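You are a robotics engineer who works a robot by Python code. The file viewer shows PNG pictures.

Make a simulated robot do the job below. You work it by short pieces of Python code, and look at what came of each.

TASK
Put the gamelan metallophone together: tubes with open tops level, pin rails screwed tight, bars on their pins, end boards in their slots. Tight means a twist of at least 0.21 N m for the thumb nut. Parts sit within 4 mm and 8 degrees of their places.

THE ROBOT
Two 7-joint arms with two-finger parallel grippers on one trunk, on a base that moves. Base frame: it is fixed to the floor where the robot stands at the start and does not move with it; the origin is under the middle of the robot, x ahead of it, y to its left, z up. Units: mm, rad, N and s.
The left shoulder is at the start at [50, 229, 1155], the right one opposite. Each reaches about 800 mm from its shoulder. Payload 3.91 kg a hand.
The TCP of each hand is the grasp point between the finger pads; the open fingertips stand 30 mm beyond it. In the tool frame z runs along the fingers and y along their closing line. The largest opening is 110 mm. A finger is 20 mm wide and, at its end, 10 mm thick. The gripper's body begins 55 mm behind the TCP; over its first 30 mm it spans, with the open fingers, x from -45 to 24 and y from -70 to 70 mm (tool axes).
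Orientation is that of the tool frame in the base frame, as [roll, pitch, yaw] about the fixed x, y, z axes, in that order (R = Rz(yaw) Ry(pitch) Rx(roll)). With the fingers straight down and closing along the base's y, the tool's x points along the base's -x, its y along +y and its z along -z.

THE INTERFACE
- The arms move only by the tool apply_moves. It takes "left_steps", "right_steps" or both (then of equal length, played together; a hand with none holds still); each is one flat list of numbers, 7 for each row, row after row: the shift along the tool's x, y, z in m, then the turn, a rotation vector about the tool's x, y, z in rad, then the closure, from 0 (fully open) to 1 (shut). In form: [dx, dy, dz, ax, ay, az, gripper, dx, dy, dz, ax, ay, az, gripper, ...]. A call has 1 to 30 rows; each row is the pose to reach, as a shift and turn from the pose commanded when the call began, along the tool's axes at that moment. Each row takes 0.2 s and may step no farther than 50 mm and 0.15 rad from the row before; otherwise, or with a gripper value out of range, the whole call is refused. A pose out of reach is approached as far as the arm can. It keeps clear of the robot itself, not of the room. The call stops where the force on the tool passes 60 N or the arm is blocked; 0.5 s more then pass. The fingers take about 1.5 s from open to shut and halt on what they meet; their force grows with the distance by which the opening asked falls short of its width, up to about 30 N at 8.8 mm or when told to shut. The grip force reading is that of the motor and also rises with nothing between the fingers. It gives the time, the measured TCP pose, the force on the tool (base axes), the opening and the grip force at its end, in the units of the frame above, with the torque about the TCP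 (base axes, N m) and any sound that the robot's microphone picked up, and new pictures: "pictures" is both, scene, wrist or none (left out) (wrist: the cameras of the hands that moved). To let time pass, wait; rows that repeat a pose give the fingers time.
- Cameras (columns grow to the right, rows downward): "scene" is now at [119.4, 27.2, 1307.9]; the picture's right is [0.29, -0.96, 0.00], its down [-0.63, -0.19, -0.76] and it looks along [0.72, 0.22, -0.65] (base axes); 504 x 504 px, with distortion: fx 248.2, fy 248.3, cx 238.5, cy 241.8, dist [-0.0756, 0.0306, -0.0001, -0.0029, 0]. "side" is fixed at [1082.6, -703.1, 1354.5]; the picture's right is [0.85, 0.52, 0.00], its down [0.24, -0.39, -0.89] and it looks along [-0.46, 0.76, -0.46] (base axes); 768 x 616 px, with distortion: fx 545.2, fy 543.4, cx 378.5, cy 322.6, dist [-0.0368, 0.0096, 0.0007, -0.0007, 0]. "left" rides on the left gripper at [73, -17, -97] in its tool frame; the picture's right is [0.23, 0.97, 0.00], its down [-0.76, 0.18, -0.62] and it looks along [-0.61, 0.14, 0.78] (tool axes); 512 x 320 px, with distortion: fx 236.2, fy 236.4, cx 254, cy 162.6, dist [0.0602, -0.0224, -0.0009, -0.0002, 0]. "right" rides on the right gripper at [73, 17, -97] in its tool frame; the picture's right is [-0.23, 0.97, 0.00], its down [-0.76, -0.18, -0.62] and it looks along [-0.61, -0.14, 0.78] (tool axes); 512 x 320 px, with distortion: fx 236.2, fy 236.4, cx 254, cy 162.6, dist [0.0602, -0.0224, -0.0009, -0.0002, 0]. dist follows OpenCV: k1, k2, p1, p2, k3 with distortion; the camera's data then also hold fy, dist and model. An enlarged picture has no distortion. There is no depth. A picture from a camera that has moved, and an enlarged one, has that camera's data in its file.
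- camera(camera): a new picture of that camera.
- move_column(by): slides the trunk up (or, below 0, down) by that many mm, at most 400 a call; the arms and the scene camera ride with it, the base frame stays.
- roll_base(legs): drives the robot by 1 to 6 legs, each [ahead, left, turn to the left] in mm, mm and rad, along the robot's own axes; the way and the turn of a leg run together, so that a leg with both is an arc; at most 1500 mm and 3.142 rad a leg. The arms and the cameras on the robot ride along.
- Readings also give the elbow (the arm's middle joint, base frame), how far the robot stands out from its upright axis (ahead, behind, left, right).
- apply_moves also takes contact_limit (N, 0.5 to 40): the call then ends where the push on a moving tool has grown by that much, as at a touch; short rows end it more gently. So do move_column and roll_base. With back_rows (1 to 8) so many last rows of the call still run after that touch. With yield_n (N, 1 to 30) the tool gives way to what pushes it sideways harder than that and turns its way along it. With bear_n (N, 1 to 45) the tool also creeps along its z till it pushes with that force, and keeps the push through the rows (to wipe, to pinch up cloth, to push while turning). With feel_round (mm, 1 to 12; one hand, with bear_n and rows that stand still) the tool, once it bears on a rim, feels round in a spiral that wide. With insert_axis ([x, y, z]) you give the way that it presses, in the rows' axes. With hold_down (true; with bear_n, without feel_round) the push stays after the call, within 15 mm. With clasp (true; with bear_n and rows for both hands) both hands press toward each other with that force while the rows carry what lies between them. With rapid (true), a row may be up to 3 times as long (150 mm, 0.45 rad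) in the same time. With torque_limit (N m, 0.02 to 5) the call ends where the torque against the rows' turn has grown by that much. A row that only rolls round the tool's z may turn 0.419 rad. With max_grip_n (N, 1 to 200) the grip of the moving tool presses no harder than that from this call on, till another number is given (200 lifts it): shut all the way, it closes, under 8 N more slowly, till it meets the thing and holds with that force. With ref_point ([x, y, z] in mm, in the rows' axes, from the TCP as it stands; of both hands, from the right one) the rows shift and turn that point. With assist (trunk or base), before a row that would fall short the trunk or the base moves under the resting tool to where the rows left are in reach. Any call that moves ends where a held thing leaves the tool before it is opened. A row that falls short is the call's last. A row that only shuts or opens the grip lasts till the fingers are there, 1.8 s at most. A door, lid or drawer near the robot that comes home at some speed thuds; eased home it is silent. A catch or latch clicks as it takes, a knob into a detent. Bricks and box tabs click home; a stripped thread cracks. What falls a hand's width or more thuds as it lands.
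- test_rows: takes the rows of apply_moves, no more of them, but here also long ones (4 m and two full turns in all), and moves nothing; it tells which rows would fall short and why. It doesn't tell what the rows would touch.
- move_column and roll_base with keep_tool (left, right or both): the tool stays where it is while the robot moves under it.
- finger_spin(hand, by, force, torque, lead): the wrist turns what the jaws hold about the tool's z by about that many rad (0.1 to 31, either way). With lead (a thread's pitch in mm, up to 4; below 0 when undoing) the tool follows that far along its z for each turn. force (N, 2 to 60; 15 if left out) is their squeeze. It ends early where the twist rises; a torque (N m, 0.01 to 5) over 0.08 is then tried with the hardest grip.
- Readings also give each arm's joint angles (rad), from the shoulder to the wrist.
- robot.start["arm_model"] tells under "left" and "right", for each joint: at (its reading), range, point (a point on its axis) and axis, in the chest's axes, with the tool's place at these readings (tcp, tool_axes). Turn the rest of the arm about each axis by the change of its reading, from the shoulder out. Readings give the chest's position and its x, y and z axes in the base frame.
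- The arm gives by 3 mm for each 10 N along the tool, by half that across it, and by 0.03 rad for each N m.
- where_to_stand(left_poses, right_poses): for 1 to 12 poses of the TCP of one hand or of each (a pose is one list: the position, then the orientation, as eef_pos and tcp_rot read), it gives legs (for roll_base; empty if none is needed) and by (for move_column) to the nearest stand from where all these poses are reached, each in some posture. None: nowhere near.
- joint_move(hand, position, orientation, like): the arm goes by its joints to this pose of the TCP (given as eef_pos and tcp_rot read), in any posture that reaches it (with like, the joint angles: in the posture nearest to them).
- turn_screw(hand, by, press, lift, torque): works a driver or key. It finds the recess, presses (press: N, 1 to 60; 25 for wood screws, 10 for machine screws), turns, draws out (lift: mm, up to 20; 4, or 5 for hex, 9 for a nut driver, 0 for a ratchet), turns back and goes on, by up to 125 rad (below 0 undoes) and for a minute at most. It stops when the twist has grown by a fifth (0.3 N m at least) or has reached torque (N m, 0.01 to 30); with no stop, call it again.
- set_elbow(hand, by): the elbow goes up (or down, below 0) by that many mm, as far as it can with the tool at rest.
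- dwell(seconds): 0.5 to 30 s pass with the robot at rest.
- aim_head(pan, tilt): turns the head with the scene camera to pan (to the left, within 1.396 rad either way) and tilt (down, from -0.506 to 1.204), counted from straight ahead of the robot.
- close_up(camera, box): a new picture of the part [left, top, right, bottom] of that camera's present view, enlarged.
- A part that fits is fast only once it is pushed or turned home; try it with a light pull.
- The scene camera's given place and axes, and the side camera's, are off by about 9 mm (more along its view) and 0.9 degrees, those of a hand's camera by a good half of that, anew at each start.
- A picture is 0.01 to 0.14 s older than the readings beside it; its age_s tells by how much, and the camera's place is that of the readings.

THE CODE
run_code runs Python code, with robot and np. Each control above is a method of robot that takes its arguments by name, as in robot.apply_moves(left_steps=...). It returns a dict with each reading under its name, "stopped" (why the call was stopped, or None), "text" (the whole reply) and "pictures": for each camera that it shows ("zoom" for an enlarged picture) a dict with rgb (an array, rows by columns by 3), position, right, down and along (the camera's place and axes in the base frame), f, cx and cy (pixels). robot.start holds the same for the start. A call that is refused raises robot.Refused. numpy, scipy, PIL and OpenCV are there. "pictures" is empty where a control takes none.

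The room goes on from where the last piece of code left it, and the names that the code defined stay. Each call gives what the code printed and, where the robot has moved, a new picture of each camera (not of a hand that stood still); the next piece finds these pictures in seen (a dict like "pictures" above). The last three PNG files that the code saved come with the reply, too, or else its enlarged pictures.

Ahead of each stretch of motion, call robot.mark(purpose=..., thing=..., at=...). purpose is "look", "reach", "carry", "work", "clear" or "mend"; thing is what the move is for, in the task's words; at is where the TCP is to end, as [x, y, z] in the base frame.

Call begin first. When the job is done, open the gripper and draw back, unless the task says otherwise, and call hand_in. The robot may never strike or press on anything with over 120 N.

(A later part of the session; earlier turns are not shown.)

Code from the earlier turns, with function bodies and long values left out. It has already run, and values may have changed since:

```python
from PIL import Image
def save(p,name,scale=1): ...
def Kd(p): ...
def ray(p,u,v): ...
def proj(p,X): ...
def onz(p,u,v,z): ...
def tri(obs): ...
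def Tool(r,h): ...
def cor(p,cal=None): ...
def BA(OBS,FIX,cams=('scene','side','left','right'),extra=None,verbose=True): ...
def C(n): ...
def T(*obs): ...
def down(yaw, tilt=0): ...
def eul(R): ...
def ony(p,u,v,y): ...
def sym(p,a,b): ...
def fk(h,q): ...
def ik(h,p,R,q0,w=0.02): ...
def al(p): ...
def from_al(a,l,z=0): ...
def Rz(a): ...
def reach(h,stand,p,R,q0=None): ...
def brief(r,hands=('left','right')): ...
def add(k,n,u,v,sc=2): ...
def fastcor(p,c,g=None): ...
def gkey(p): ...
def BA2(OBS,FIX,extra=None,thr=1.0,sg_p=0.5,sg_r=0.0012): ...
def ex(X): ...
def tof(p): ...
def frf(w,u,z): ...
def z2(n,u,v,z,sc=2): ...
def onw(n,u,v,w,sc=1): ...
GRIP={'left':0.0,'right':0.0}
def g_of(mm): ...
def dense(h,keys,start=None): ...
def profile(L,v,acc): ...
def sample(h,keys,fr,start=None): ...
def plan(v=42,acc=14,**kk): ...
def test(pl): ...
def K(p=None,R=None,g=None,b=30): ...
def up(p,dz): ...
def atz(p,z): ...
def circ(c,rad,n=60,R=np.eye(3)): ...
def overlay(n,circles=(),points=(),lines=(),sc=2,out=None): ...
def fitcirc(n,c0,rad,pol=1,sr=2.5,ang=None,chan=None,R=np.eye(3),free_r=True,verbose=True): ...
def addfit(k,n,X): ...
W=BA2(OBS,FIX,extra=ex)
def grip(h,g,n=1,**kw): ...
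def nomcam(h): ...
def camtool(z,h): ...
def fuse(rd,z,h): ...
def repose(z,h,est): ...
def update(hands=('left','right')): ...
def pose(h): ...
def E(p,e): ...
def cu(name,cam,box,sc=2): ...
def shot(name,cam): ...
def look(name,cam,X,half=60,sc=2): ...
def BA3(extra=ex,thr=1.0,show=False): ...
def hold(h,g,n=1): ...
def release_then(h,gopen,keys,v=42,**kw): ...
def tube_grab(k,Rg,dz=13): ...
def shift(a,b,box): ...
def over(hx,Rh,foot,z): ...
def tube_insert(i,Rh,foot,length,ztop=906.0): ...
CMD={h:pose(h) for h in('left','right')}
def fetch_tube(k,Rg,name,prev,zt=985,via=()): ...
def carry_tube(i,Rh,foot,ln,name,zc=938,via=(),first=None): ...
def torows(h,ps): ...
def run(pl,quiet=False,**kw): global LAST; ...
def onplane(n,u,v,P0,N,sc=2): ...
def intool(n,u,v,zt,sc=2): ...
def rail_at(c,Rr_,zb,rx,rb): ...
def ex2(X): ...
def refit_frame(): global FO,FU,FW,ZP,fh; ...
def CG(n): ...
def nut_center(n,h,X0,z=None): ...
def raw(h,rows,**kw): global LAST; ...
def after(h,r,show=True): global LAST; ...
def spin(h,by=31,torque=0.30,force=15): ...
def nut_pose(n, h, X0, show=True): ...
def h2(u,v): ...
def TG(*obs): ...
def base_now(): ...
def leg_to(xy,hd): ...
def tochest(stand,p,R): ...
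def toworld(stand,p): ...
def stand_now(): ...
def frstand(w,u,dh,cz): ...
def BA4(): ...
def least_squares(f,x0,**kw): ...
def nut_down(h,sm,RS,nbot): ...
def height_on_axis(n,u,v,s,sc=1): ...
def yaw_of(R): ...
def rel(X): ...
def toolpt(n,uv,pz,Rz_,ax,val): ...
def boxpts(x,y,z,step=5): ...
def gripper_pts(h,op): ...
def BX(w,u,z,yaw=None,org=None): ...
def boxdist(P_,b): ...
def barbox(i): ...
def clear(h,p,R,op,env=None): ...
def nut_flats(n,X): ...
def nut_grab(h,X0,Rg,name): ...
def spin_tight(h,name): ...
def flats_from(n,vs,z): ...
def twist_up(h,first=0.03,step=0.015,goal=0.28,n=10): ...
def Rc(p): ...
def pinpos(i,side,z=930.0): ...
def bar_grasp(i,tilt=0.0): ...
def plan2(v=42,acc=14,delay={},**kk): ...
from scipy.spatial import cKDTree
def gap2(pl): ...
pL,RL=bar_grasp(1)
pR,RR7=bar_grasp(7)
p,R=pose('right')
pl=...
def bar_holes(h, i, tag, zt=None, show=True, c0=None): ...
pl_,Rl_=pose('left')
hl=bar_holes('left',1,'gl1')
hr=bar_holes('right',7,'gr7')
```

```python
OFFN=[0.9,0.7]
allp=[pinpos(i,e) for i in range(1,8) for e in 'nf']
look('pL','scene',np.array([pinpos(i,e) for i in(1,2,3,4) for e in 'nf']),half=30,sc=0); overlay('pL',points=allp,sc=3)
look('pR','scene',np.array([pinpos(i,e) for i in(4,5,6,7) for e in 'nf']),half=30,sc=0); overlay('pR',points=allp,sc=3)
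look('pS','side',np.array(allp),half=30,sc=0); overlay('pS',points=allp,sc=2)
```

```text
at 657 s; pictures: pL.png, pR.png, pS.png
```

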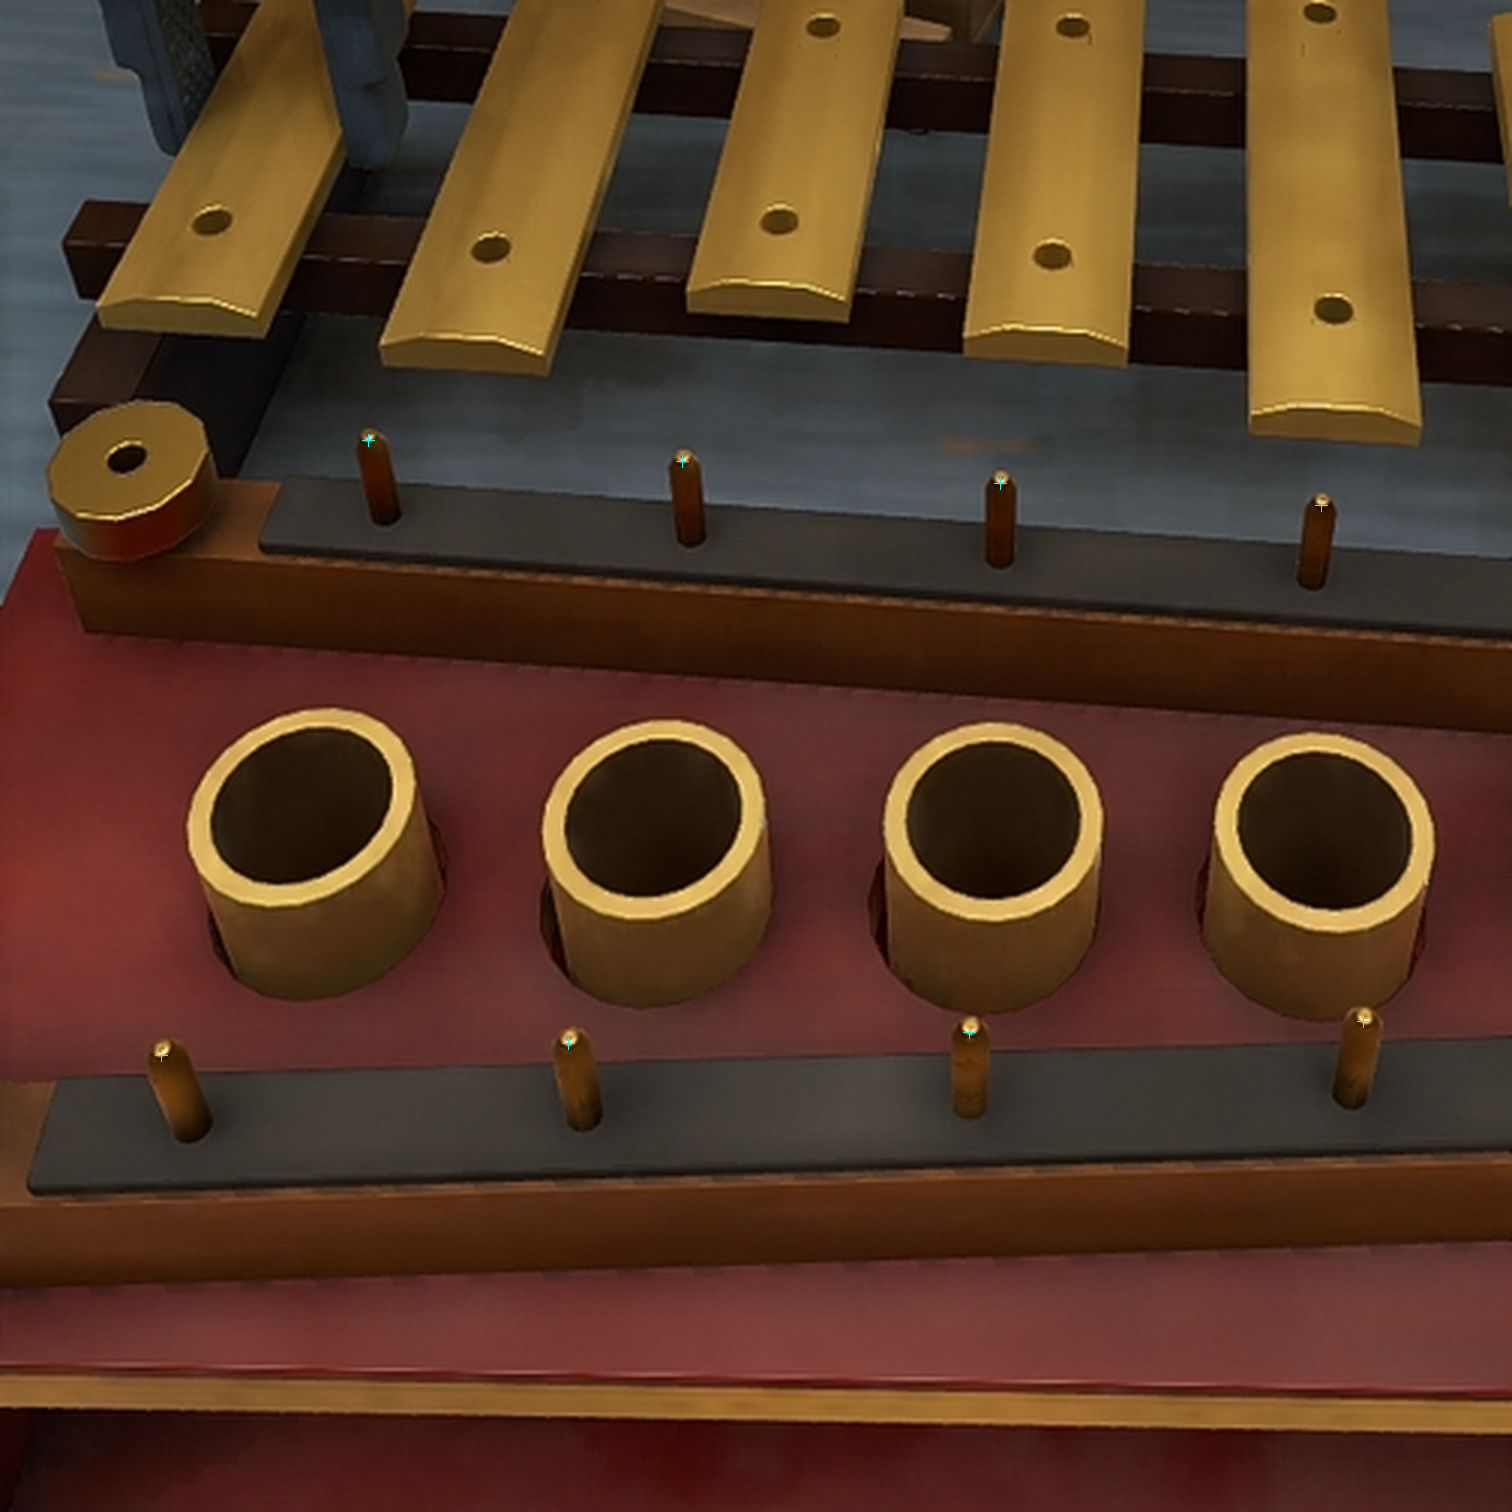

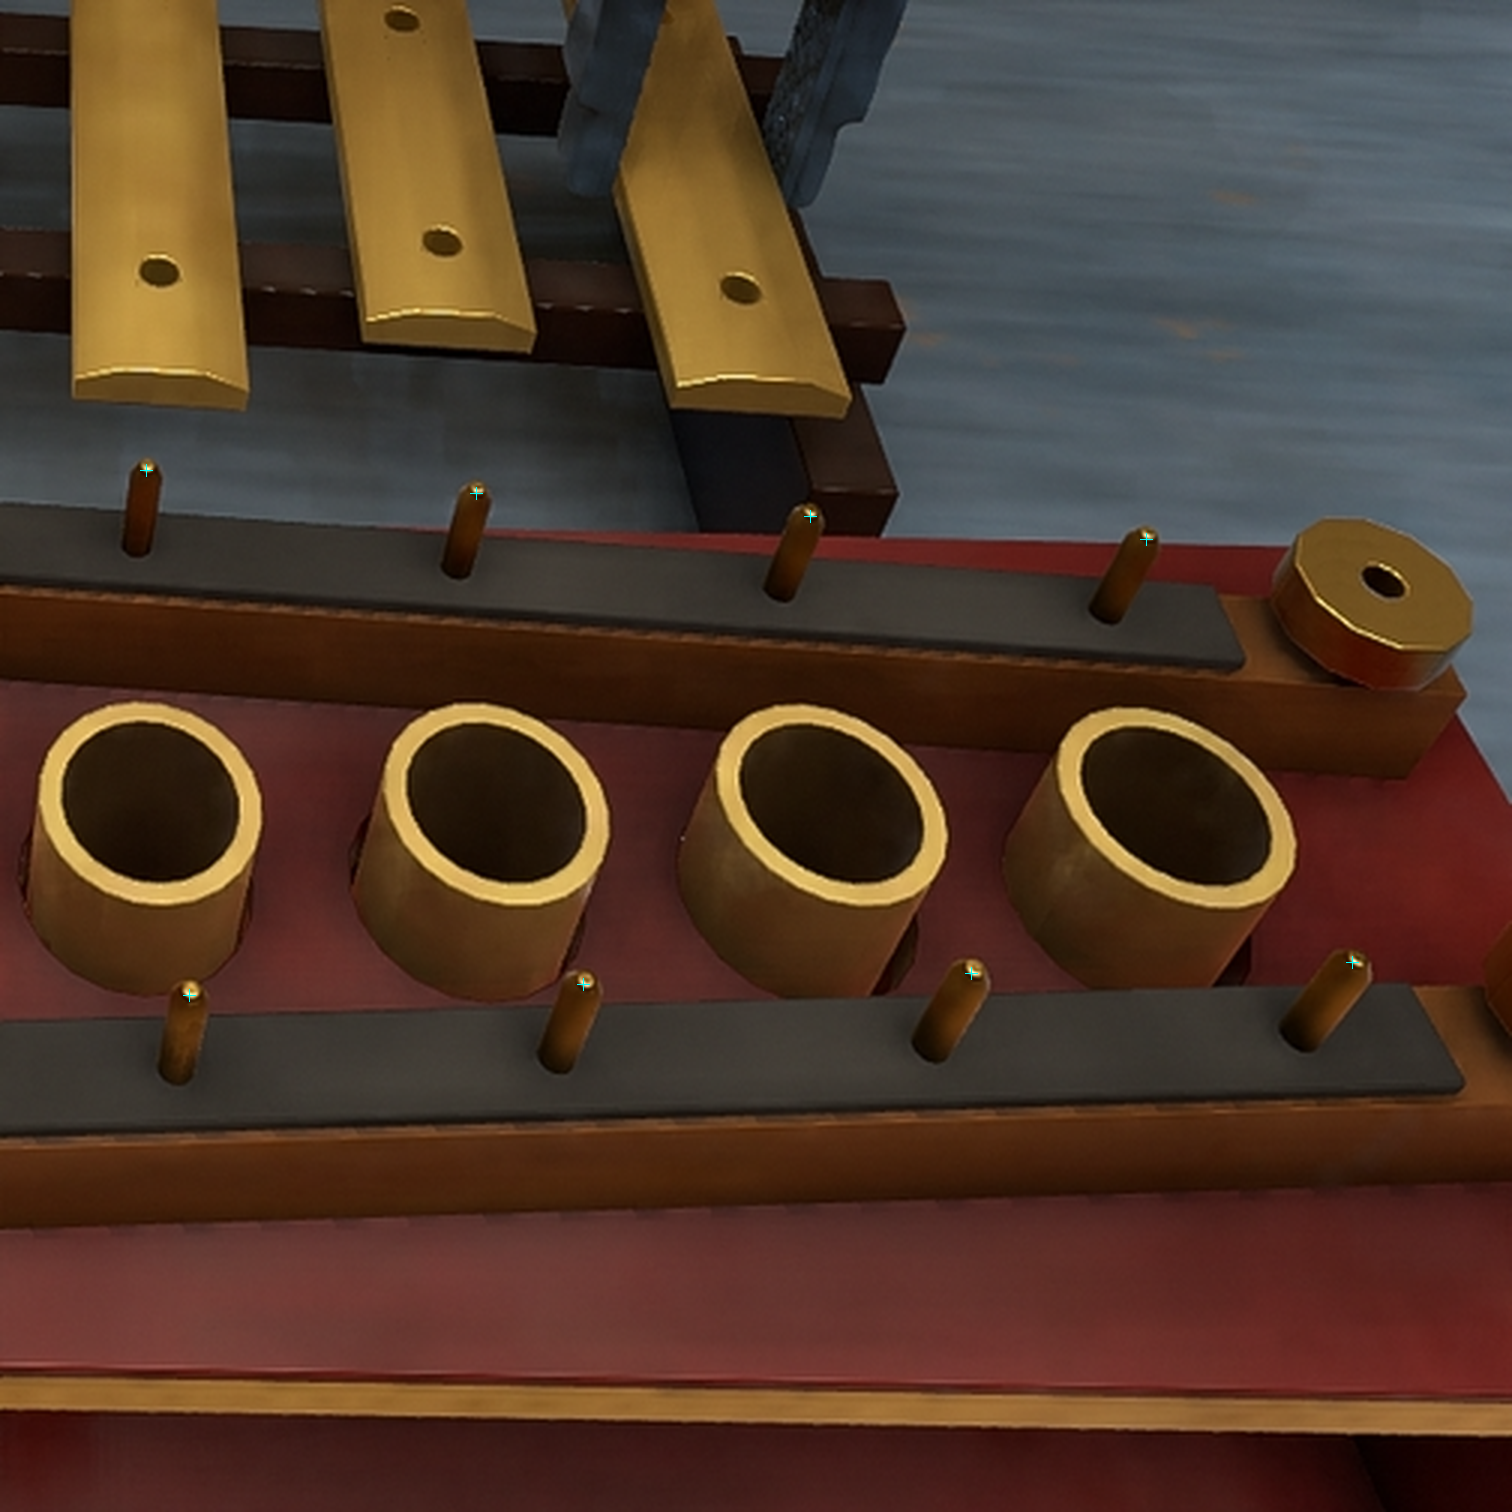

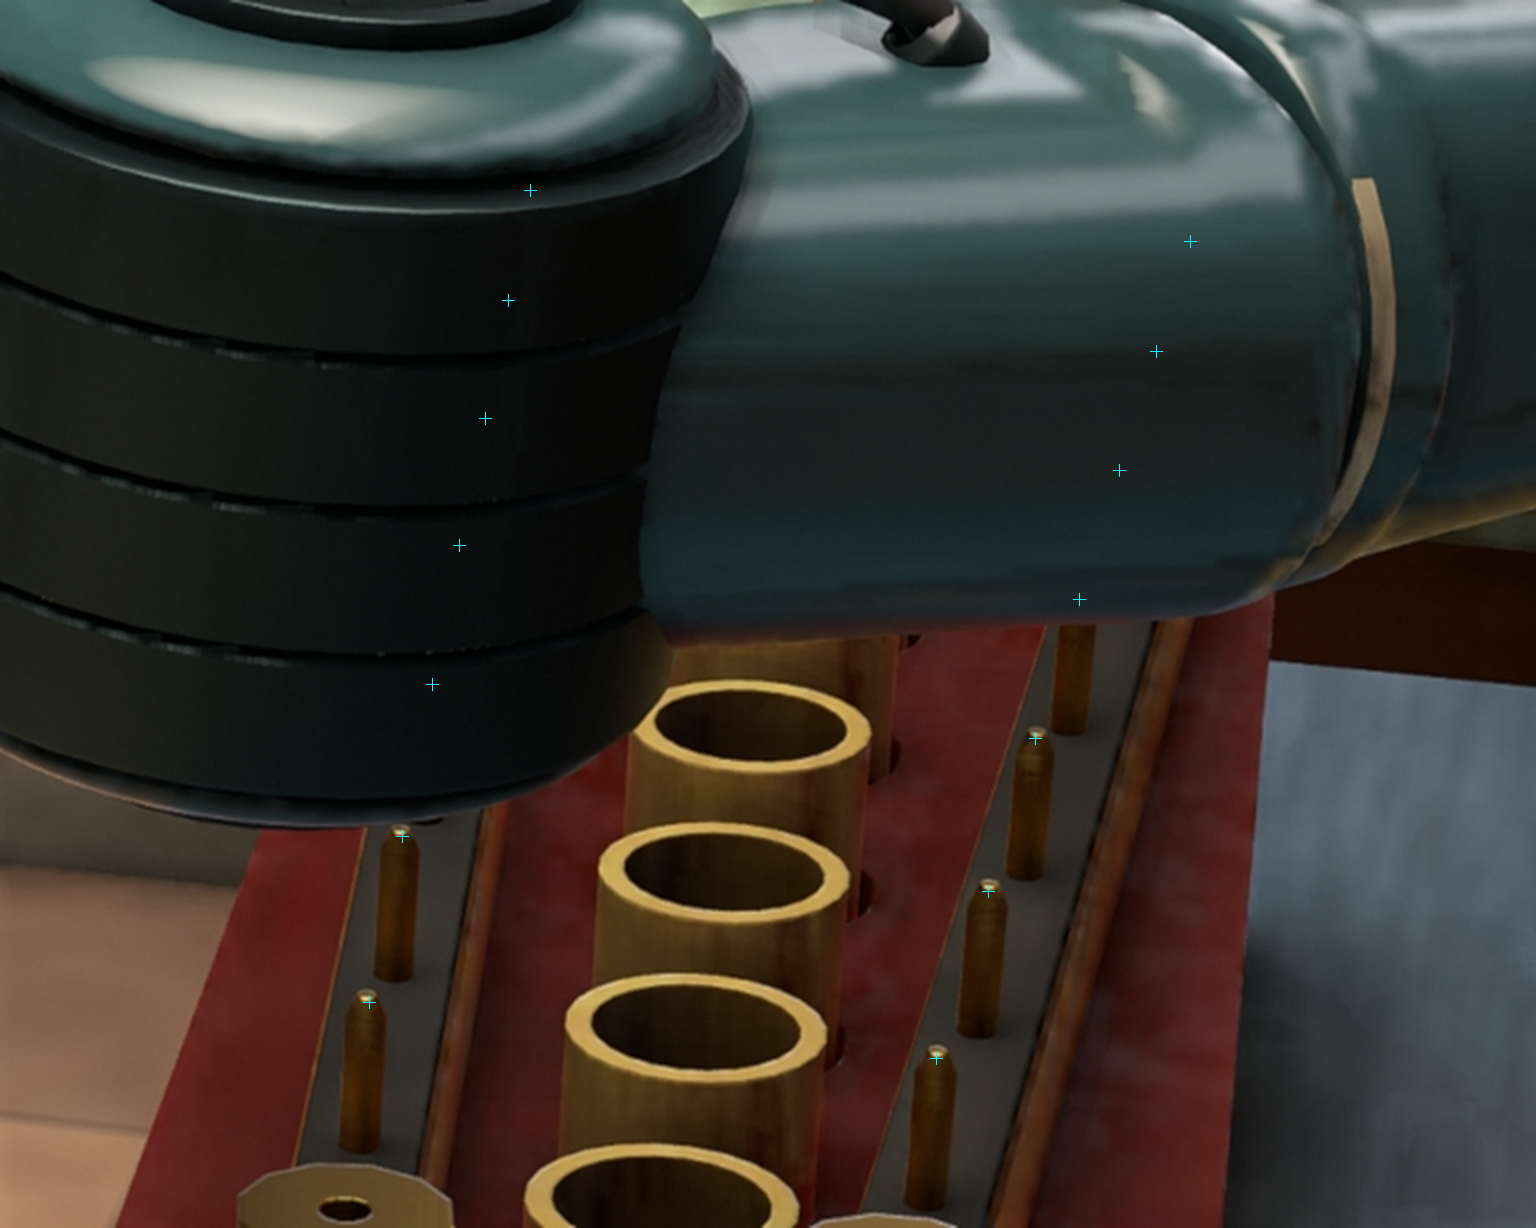

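```python
OFFN=[0.9,0.5]
ZSEAT=919.6
def bar_pose(holes,i,ztop):
    hn,hf=holes; a=hf-hn; a/=np.linalg.norm(a)       # bar axis in tool
    y=np.array([0,1.,0]); y-=a*(a@y); y/=np.linalg.norm(y); Bt=np.array([a,y,np.cross(a,y)]).T
    n_,f_=pinpos(i,'n'),pinpos(i,'f'); d=f_-n_; d/=np.linalg.norm(d); zz=np.array([0,0,1.]); Bw=np.array([d,np.cross(zz,d),zz]).T
    R=Bw@Bt.T; return atz((n_+f_)/2,ztop)-R@((hn+hf)/2),R
def carry_keys(h,holes,i,zh=955.5):
    p,R=pose(h); pt,Rt=bar_pose(holes,i,zh); z=pt[2]+18
    return [K(atz(p,z),R,1.0,b=75),K(atz(pt,z),Rt,b=35),K(pt,Rt)]
def bar_check(h,holes,i,tag):
    p,R=pose(h); c0=[x.copy() for x in holes]
    new=bar_holes(h,None,tag,c0=c0,show=False)
    for e,x in zip('nf',new): print(' hole',e,'minus pin (w,u,z):',(tof(p+R@x)-tof(pinpos(i,e))).round(1))
    shot(tag+'w',h); overlay(tag+'w',points=[pinpos(j,e,930.8) for j in range(1,8) for e in 'nf'],circles=[(p+R@x,4.5) for x in new],sc=3)
    return new
ks=carry_keys('left',hl,4); pl=plan2(v=38,acc=12,left=ks); print(len(pl['left']),gap2(pl))
for x in pl['left']: print(tof(x[0]),round(yaw_of(x[1]),3))
robot.mark(purpose='carry',thing='bar onto its pins',at=list(map(float,bar_pose(hl,4,ZSEAT)[0])))
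r=run(pl)
hl2=bar_check('left',hl,4,'hl4')
```

```text
14 [280, 280, 279, 263, 236, 210, 187, 167, 146, 124, 111, 104, 96, 98]
[225.2 242.9 888.3] 0.289
[225.2 242.9 912.2] 0.289
[224.1 241.7 948. ] 0.289
[209.5 226.  978. ] 0.29
[185.  199.6 988.5] 0.296
[159.3 171.8 989.2] 0.3
[133.5 144.  989.2] 0.304
[107.7 116.2 989.2] 0.308
[ 82.   88.4 989.2] 0.312
[ 56.2  60.6 989.2] 0.316
[ 30.4  32.8 989.2] 0.321
[ 10.9  11.8 988.3] 0.324
[ -0.3  -0.3 980.8] 0.325
[ -0.3  -0.3 971.2] 0.325
[left 14 rows t=660.0] at [635.  316.2 970.7] err [ 0.7  1.1 -0.6] rot err [-3.4 -0.2  1.7] meas-cmd [ 0.7  1.1 -0.6 -3.4 -0.2  1.7] F [-0.4, -0.3, -4.5] T [-0.01, 0.0, -0.01] open 37.9 gf 29.7 q [1.62, 0.14, -1.44, 1.8, 1.65, -1.69, 1.64] cz 1102.7
  | ['stops so far: 1']
  fit hl4n: [591.67, 301.18, 954.98] d=[-0.0, 0.0] r=5.05 inl=61/72
  fit hl4f: [678.46, 331.39, 954.89] d=[-0.01, 0.01] r=4.50 inl=72/72
hl4 [array([45.9, -0.3, 15.6]), array([-45.9,   0.4,  15.8])] spacing 91.89
 hole n minus pin (w,u,z): [ 1.1  0.7 25. ]
 hole f minus pin (w,u,z): [ 0.8  0.9 24.9]
at 660 s; pictures: scene, left, side, hl4w.png
```

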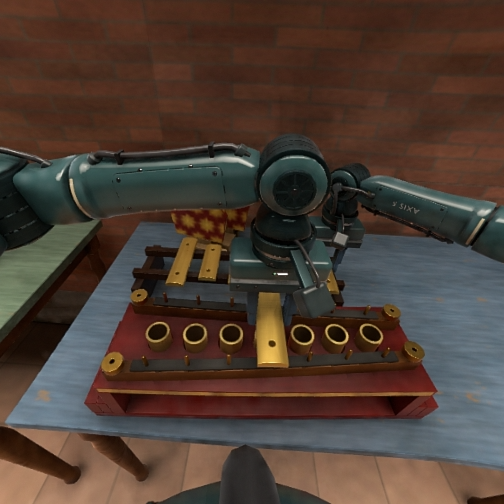

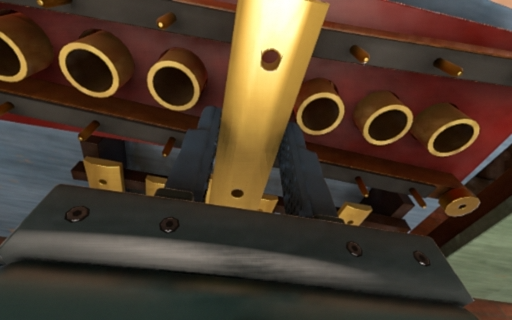

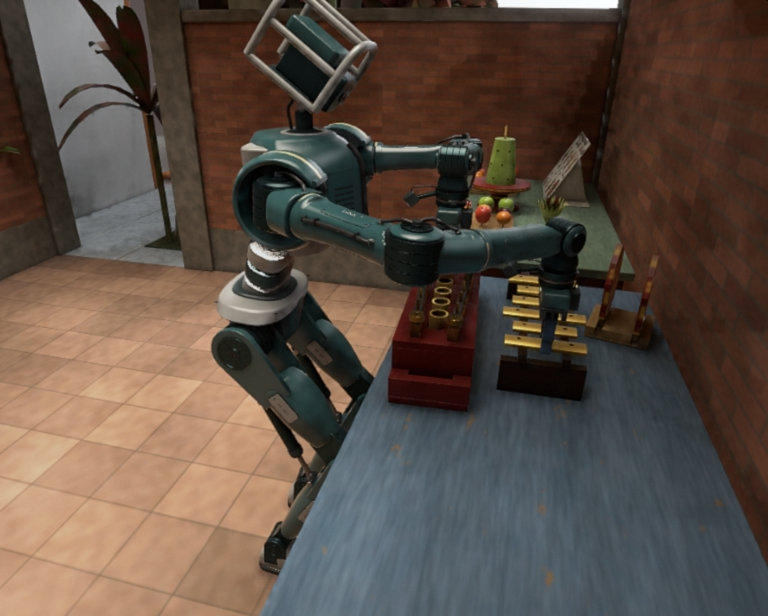

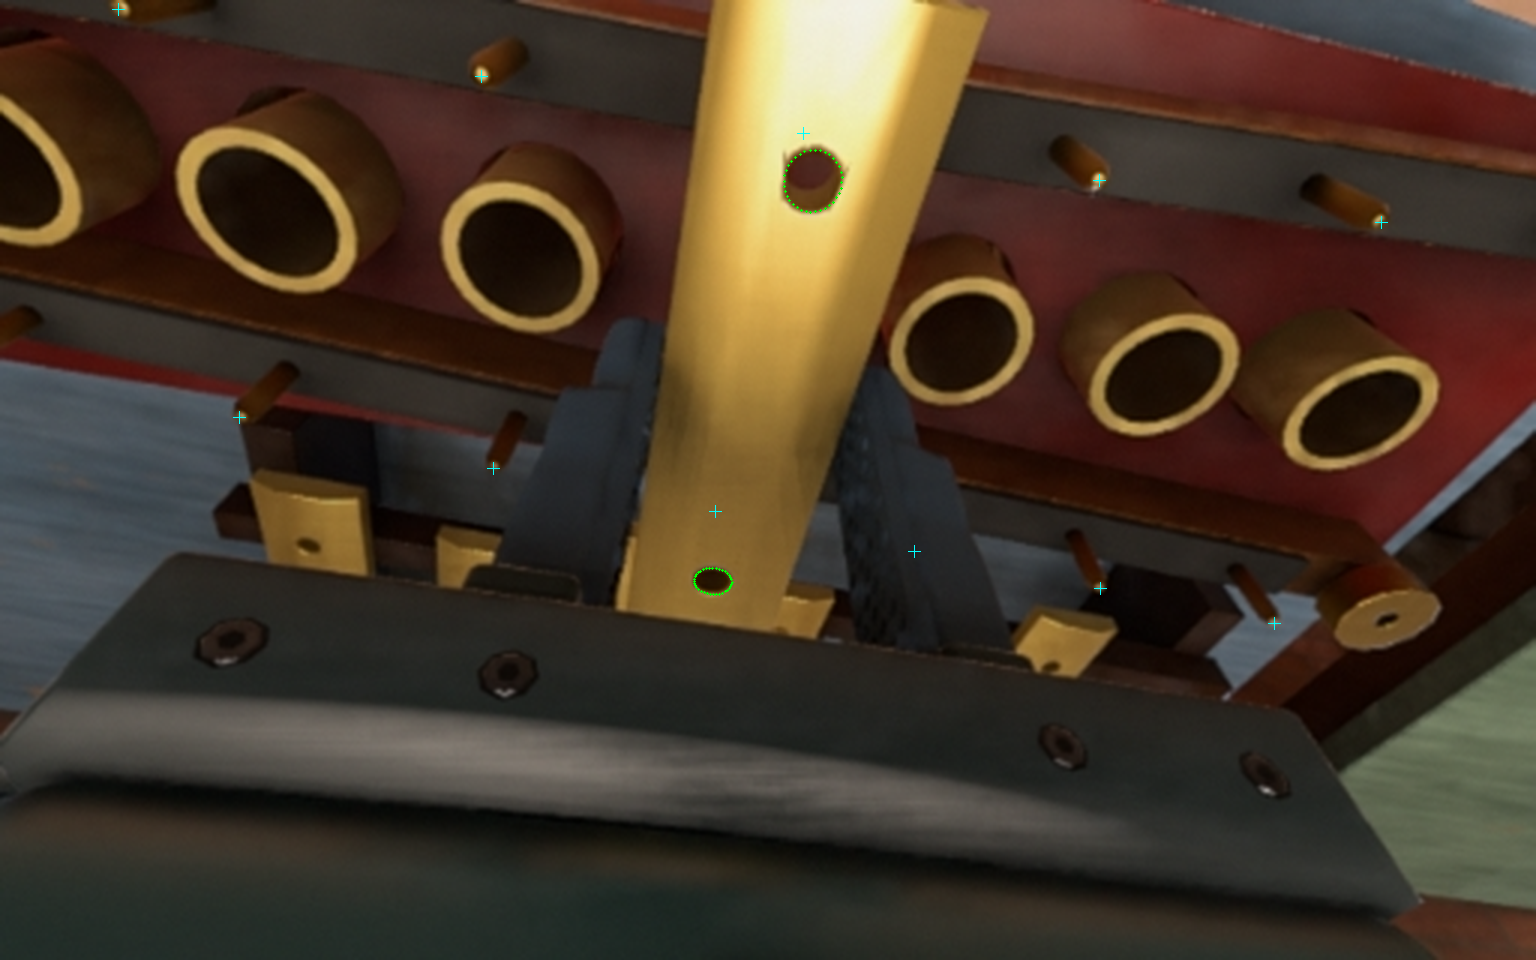

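```python
def bar_down(h,holes,i,cl=6):
    zs=[951,946,941.5,937,932.5,928,924.5,922,920.5,919.6,918.8,918.0,917.2,916.4]
    r=run({h:[(*bar_pose(holes,i,z),1.0) for z in zs]},contact_limit=cl)
    p,R=pose(h)
    for e,x in zip('nf',holes): print(' hole',e,'minus pin (w,u), top z:',(tof(p+R@x)-tof(pinpos(i,e,0))).round(1))
    return (p+R@holes[0])[2]
zt=bar_down('left',hl2,4)
```

```text
[left 14 rows t=663.2] at [633.7 313.9 937.2] err [-0.7 -1.2  5.1] rot err [3.6 1.9 0.5] meas-cmd [-0.2 -0.4 -0.   1.1  1.8  1.8] F [0.2, 0.0, -2.6] T [0.01, 0.0, -0.04] open 37.9 gf 29.7 q [1.57, 0.14, -1.49, 1.81, 1.58, -1.65, 1.65] cz 1102.7
  | ['stops so far: 1', "stopped in row 14 (left hand): the force on the tool changed by as much as was asked; the commanded pose now lies on the row's line, as far along as the tool got"]
 hole n minus pin (w,u), top z: [ -0.9  -0.8 921.5]
 hole f minus pin (w,u), top z: [ -1.2  -0.8 921.5]
at 663 s; pictures: scene, left, side
```

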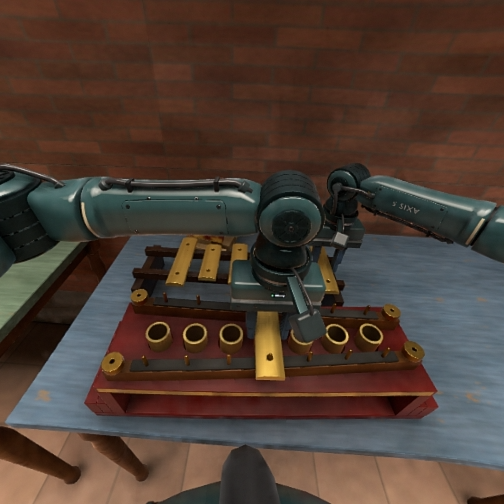

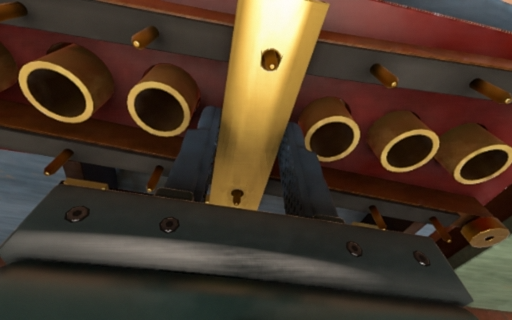

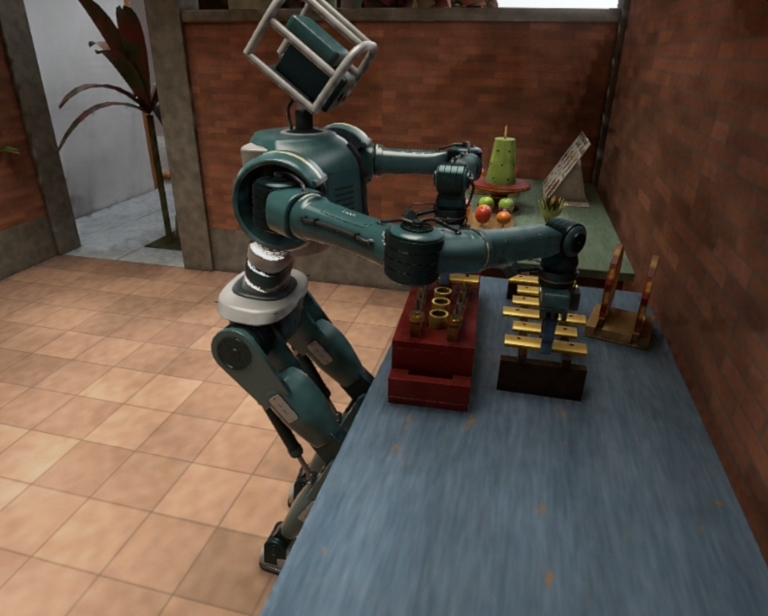

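```python
look('c1','scene',pinpos(4,'n',915),half=28,sc=2); look('c2','side',pinpos(4,'f',915),half=20,sc=1);
```

```text
at 663 s; pictures: c1.png, c2.png
```

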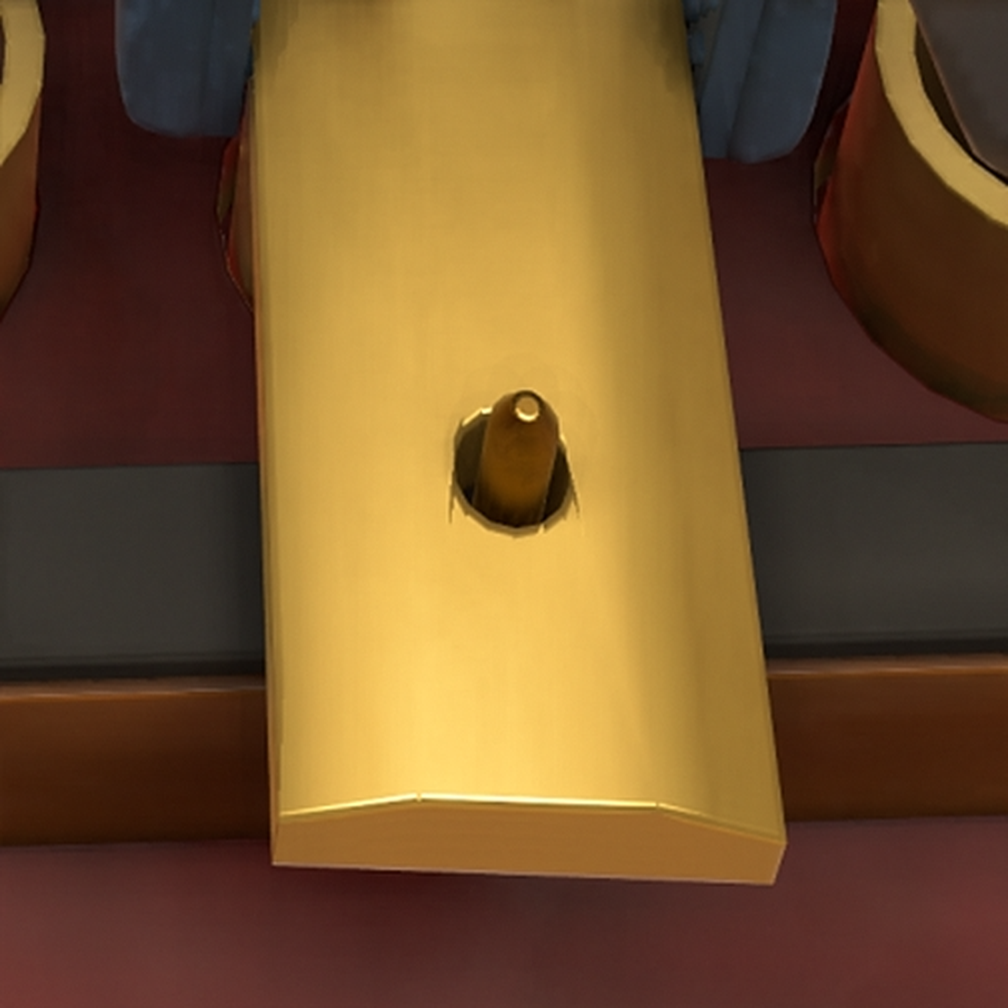

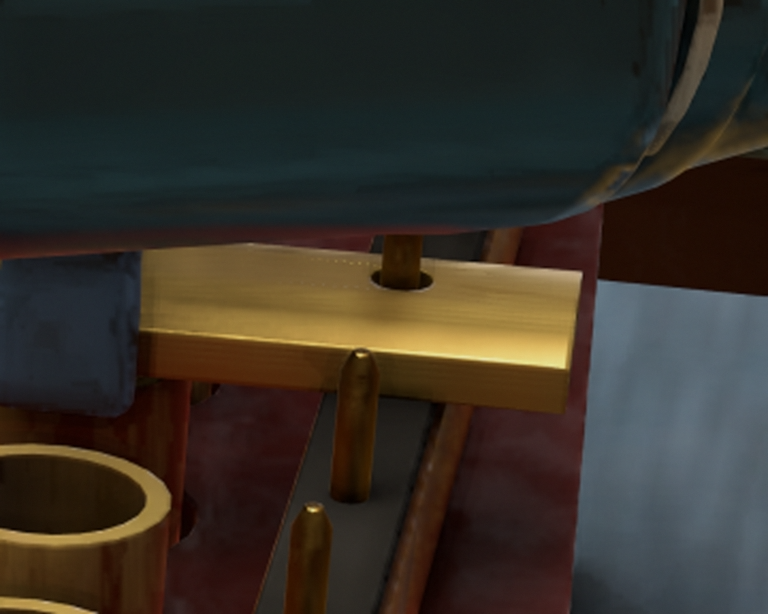

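```python
ZSEAT=921.0
def bar_down(h,holes,i,cl=6):
    zs=[951,946,941.5,937,932.5,928.5,925.5,923.3,922,921,920.2,919.4,918.6,917.8,917]
    r=run({h:[(*bar_pose(holes,i,z),1.0) for z in zs]},contact_limit=cl)
    p,R=pose(h)
    for e,x in zip('nf',holes): print(' hole',e,'minus pin (w,u), top z:',(tof(p+R@x)-tof(pinpos(i,e,0))).round(1))
    return (p+R@holes[0])[2]
def fetch_keys(h,k,tilt=0.0):
    p,R=pose(h); pg,Rg=bar_grasp(k,tilt); z=992
    return [K(atz(p,z),R,None,b=25),K(atz(pg,z),Rg,g_of(52),b=65),K(pg,Rg)]
def release(h,op=45):
    p,R=pose(h); robot.mark(purpose='clear',thing='bar',at=list(map(float,atz(p,985)))); return run({h:[(p,R,g_of(op))]})
W['k2n']=W['k2n']+[-0.3,-0.2,0]; W['k2f']=W['k2f']+[-0.5,-0.3,0]
release('left',46)
for dl in range(0,10):
    pl=plan2(v=38,acc=12,left=fetch_keys('left',2),right=carry_keys('right',hr,3),delay={'right':dl})
    gp=gap2(pl)
    if min(gp[3:])>=75: break
print(dl,len(pl['left']),gp); test(pl)
for a,b in zip(pl['left'],pl['right']): print(tof(a[0]),tof(b[0]))
```

```text
[left 1 rows t=663.7] at [633.9 313.9 937.3] err [0.1 0.  0.1] rot err [-0.3 -0.2  0. ] meas-cmd [-0.1 -0.3  0.1  0.6  1.2  1.3] F [-0.1, -0.3, 0.9] T [0.0, 0.02, -0.04] open 46.0 gf 0.2 q [1.57, 0.14, -1.49, 1.81, 1.58, -1.65, 1.65] cz 1102.8
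  | ['stops so far: 1']
1 15 [106, 101, 99, 100, 102, 89, 84, 85, 92, 104, 96, 93, 86, 80, 82]
every row is in reach
[ -1.2  -1.2 949.1] [ 208.2 -154.3  878.3]
[ -0.9  -1.  972.5] [ 208.2 -154.3  889.2]
[ 18.6  14.2 992. ] [ 208.2 -154.3  911.1]
[ 47.9  37.  992. ] [ 207.8 -153.9  944. ]
[ 77.2  59.9 992. ] [ 197.3 -143.2  974.4]
[106.4  82.7 992. ] [ 175.5 -121.   988.7]
[135.7 105.6 992. ] [151.2 -96.4 991.2]
[165.  128.4 992. ] [126.9 -71.7 991.2]
[194.1 151.1 989. ] [102.6 -47.  991.2]
[217.9 169.6 968.8] [ 78.2 -22.3 991.2]
[224.7 175.  933.3] [ 53.9   2.4 991.2]
[224.7 175.  905.1] [ 29.6  27.1 991.2]
[224.7 175.  886.4] [ 11.2  45.8 990. ]
[224.7 175.  877. ] [  1.3  55.9 982. ]
[224.7 175.  877. ] [  1.3  55.9 973.2]
at 664 s; pictures: scene, left, side
```

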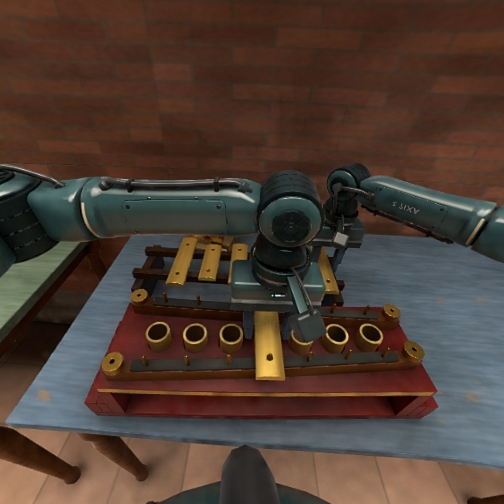

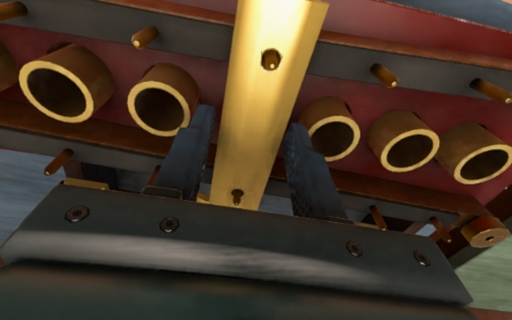

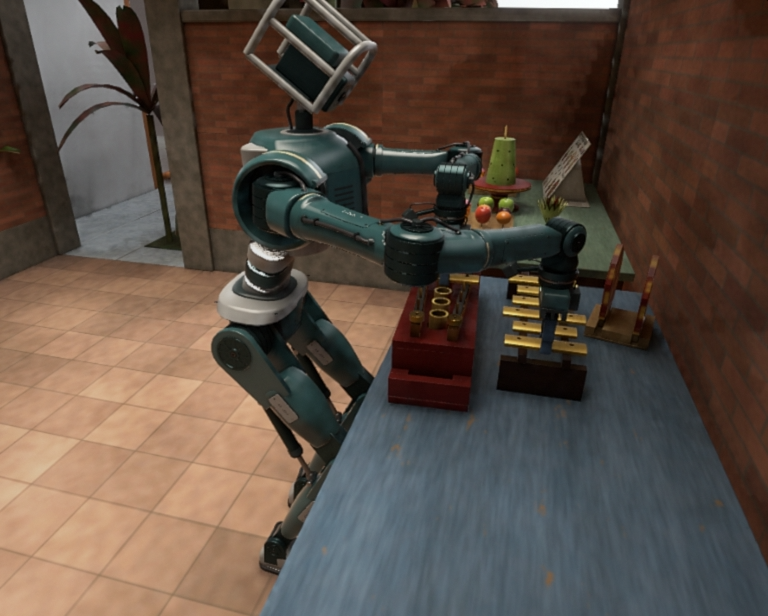

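```python
pl=plan2(v=38,acc=12,left=fetch_keys('left',2),right=carry_keys('right',hr,3),delay={'right':2})
robot.mark(purpose='carry',thing='bar onto its pins',at=list(map(float,bar_pose(hr,3,ZSEAT)[0])))
r=run(pl)
hl=bar_holes('left',2,'gl2',show=False)
hr2=bar_check('right',hr,3,'hr3')
```

```text
[left 16 rows t=667.4] at [786.3 557.7 877.1] err [0.6 0.7 0.1] rot err [-1.5 -2.8  1.1] meas-cmd [ 0.6  0.7  0.1 -1.5 -2.8  1.1] F [0.3, -0.1, -0.1] T [0.01, -0.02, 0.0] open 52.1 gf 0.1 q [1.46, 0.37, -1.5, 1.13, 1.46, -1.55, 0.7] cz 1105.5
[right 16 rows t=667.4] at [618.1 368.  973.9] err [ 1.5 -0.4  0.7] rot err [-7.1  0.2 -3.8] meas-cmd [ 1.5 -0.4  0.7 -7.1  0.2 -3.8] F [-0.2, 0.5, -4.9] T [-0.03, -0.02, -0.01] open 37.8 gf 30.4 q [1.66, 0.26, -1.47, 1.89, -1.45, 1.67, -1.48] cz 1105.5
  | ['stops so far: 1']
  fit gl2n: [735.31, 541.39, 860.67] d=[-0.01, 0.0] r=5.10 inl=61/72
  fit gl2f: [835.12, 572.06, 860.61] d=[0.0, 0.0] r=4.62 inl=68/72
gl2 [array([53.5, -0.5, 16.3]), array([-50.9,  -0.6,  16.6])] spacing 104.42
  fit hr3n: [570.96, 351.56, 956.33] d=[-0.0, -0.01] r=5.03 inl=61/72
  fit hr3f: [663.2, 383.18, 956.09] d=[0.01, 0.0] r=4.54 inl=72/72
hr3 [array([49.9,  0. , 17.8]), array([-47.6,  -0.3,  17.6])] spacing 97.5
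 hole n minus pin (w,u,z): [ 1.6 -0.8 26.3]
 hole f minus pin (w,u,z): [ 0.9 -1.3 26.1]
at 667 s; pictures: scene, right, left, side, hr3w.png
```

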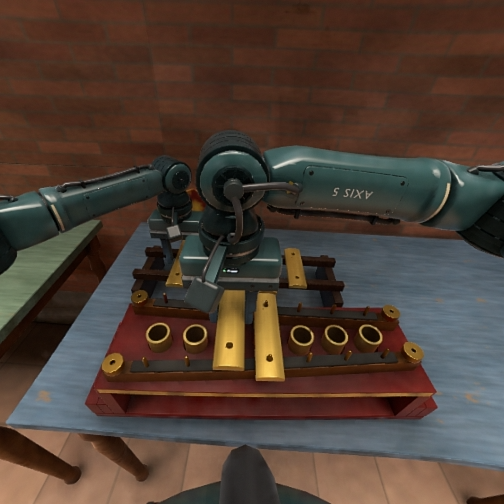

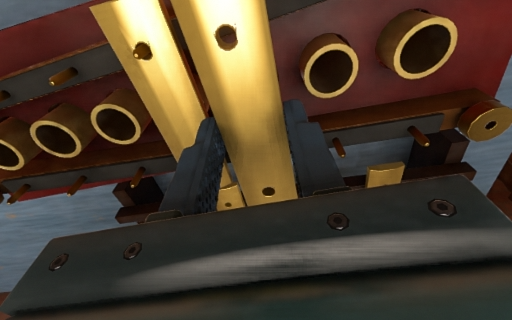

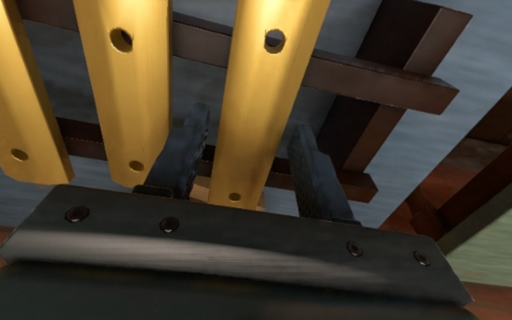

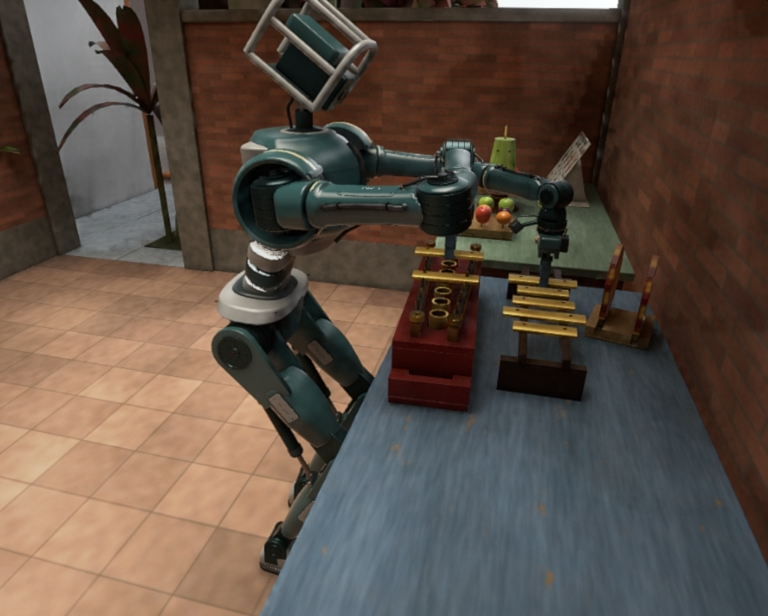

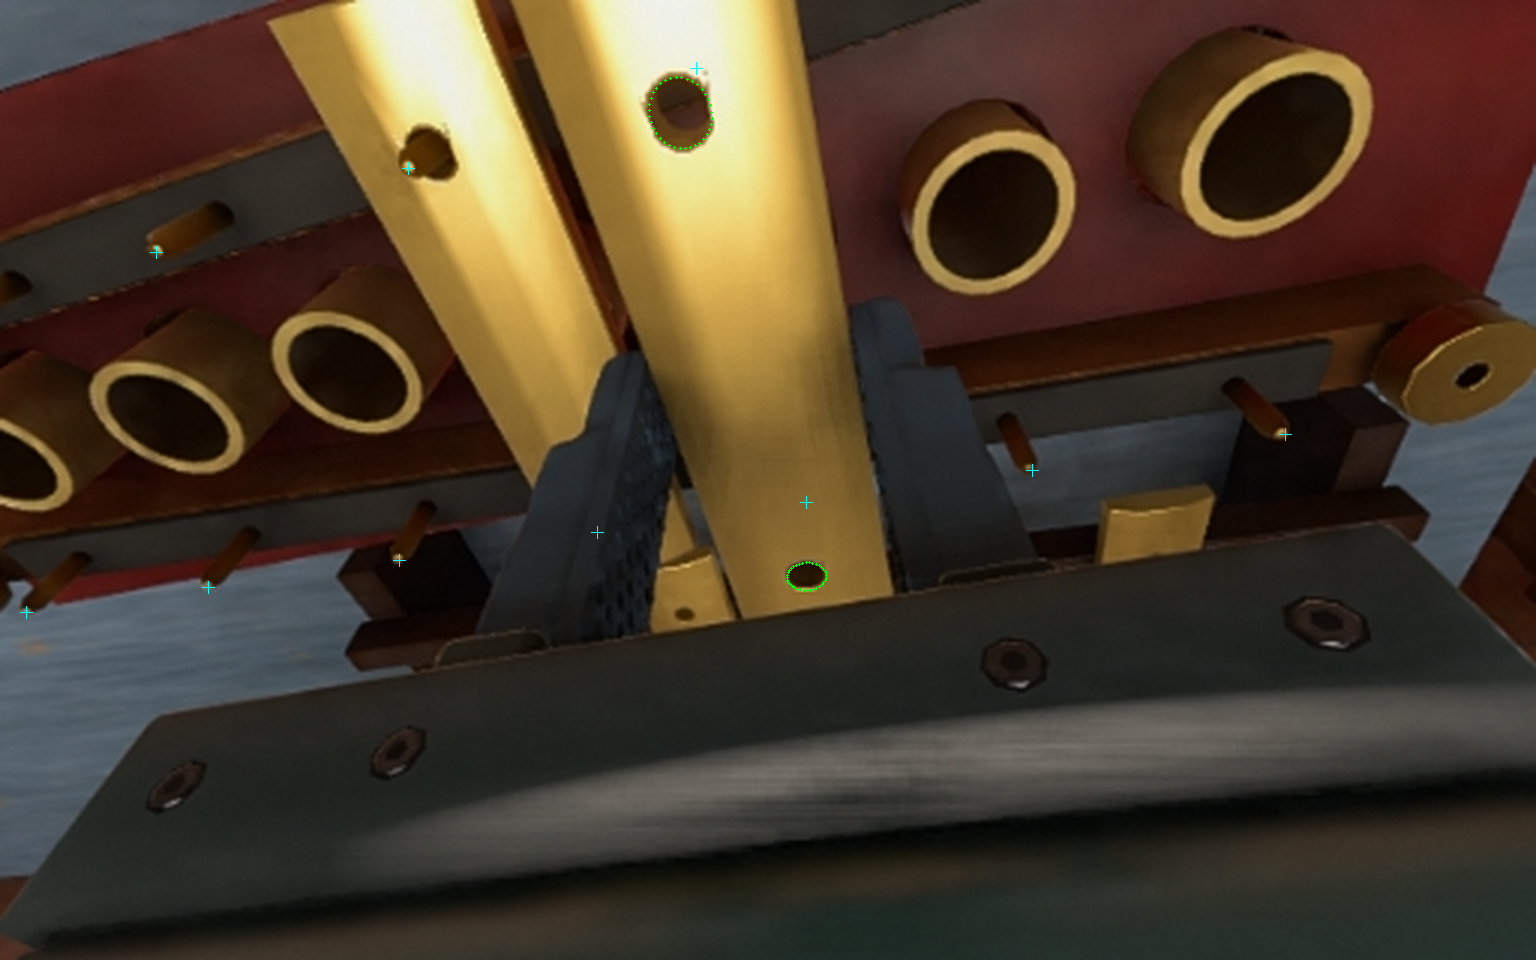

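```python
def bar_down(h,holes,i,cl=6,k=0.35):
    zs=[951,946,941.5,937,932.5,928.5,925.5,923.3,922,921,920.2,919.4,918.6,917.8,917]
    p,R=pose(h); e=(p+R@((holes[0]+holes[1])/2)-(pinpos(i,'n')+pinpos(i,'f'))/2)*[k,k,0]
    ps=[bar_pose(holes,i,z) for z in zs]
    r=run({h:[(a+e,b,1.0) for a,b in ps]},contact_limit=cl)
    p,R=pose(h)
    for e,x in zip('nf',holes): print(' hole',e,'minus pin (w,u), top z:',(tof(p+R@x)-tof(pinpos(i,e,0))).round(1))
    return (p+R@holes[0])[2]
def swap(ho,hc,op=45):
    p,R=pose(ho); q,Q=pose(hc); robot.mark(purpose='clear',thing='bar',at=list(map(float,atz(p,985))))
    return run({ho:[(p,R,g_of(op))]*3,hc:[(q,Q,1.0)]*3})
zt=bar_down('right',hr2,3)
if zt<923:
    swap('right','left',45)
    hl=bar_holes('left',2,'gl2',show=False)
```

```text
[right 15 rows t=671.0] at [617.3 369.3 938.6] err [0.1 1.  3.9] rot err [-0.4  1.5  6.4] meas-cmd [ 1.3  0.7  0.  -5.7  1.6  3.6] F [0.2, 0.7, -2.7] T [0.0, -0.01, -0.01] open 37.8 gf 30.7 q [1.6, 0.26, -1.52, 1.91, -1.53, 1.62, -1.49] cz 1105.1
  | ['stops so far: 1', "stopped in row 15 (right hand): the force on the tool changed by as much as was asked; the commanded pose now lies on the row's line, as far along as the tool got"]
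 hole n minus pin (w,u), top z: [  1.2   0.2 921. ]
 hole f minus pin (w,u), top z: [  0.5   0.9 920.8]
[right 3 rows t=672.1] at [617.3 369.3 938.6] err [-0.  0. -0.] rot err [0.4 0.7 0.6] meas-cmd [ 1.   0.6 -0.  -3.9  1.9  3.3] F [-0.7, -0.2, 0.2] T [0.01, -0.02, 0.01] open 44.7 gf 0.0 q [1.6, 0.26, -1.52, 1.91, -1.53, 1.62, -1.49] cz 1105.2
[left 3 rows t=672.1] at [786.4 557.4 876.9] err [ 0.1 -0.1  0.3] rot err [-0.1 -0.3 -0.1] meas-cmd [ 0.6  0.2 -0.1 -1.3 -2.1  0.6] F [-0.1, 0.1, 0.2] T [0.03, -0.03, 0.02] open 37.8 gf 30.1 q [1.46, 0.37, -1.5, 1.13, 1.46, -1.55, 0.7] cz 1105.2
  | ['stops so far: 1']
  fit gl2n: [735.42, 541.82, 860.67] d=[-0.0, 0.0] r=5.11 inl=61/72
  fit gl2f: [835.42, 572.59, 860.61] d=[0.0, 0.0] r=4.63 inl=69/72
gl2 [array([53.3,  0.2, 16.1]), array([-51.3,   0.2,  16.4])] spacing 104.63
at 672 s; pictures: scene, right, left, side, 728_zoom.png, 730_zoom.png
```

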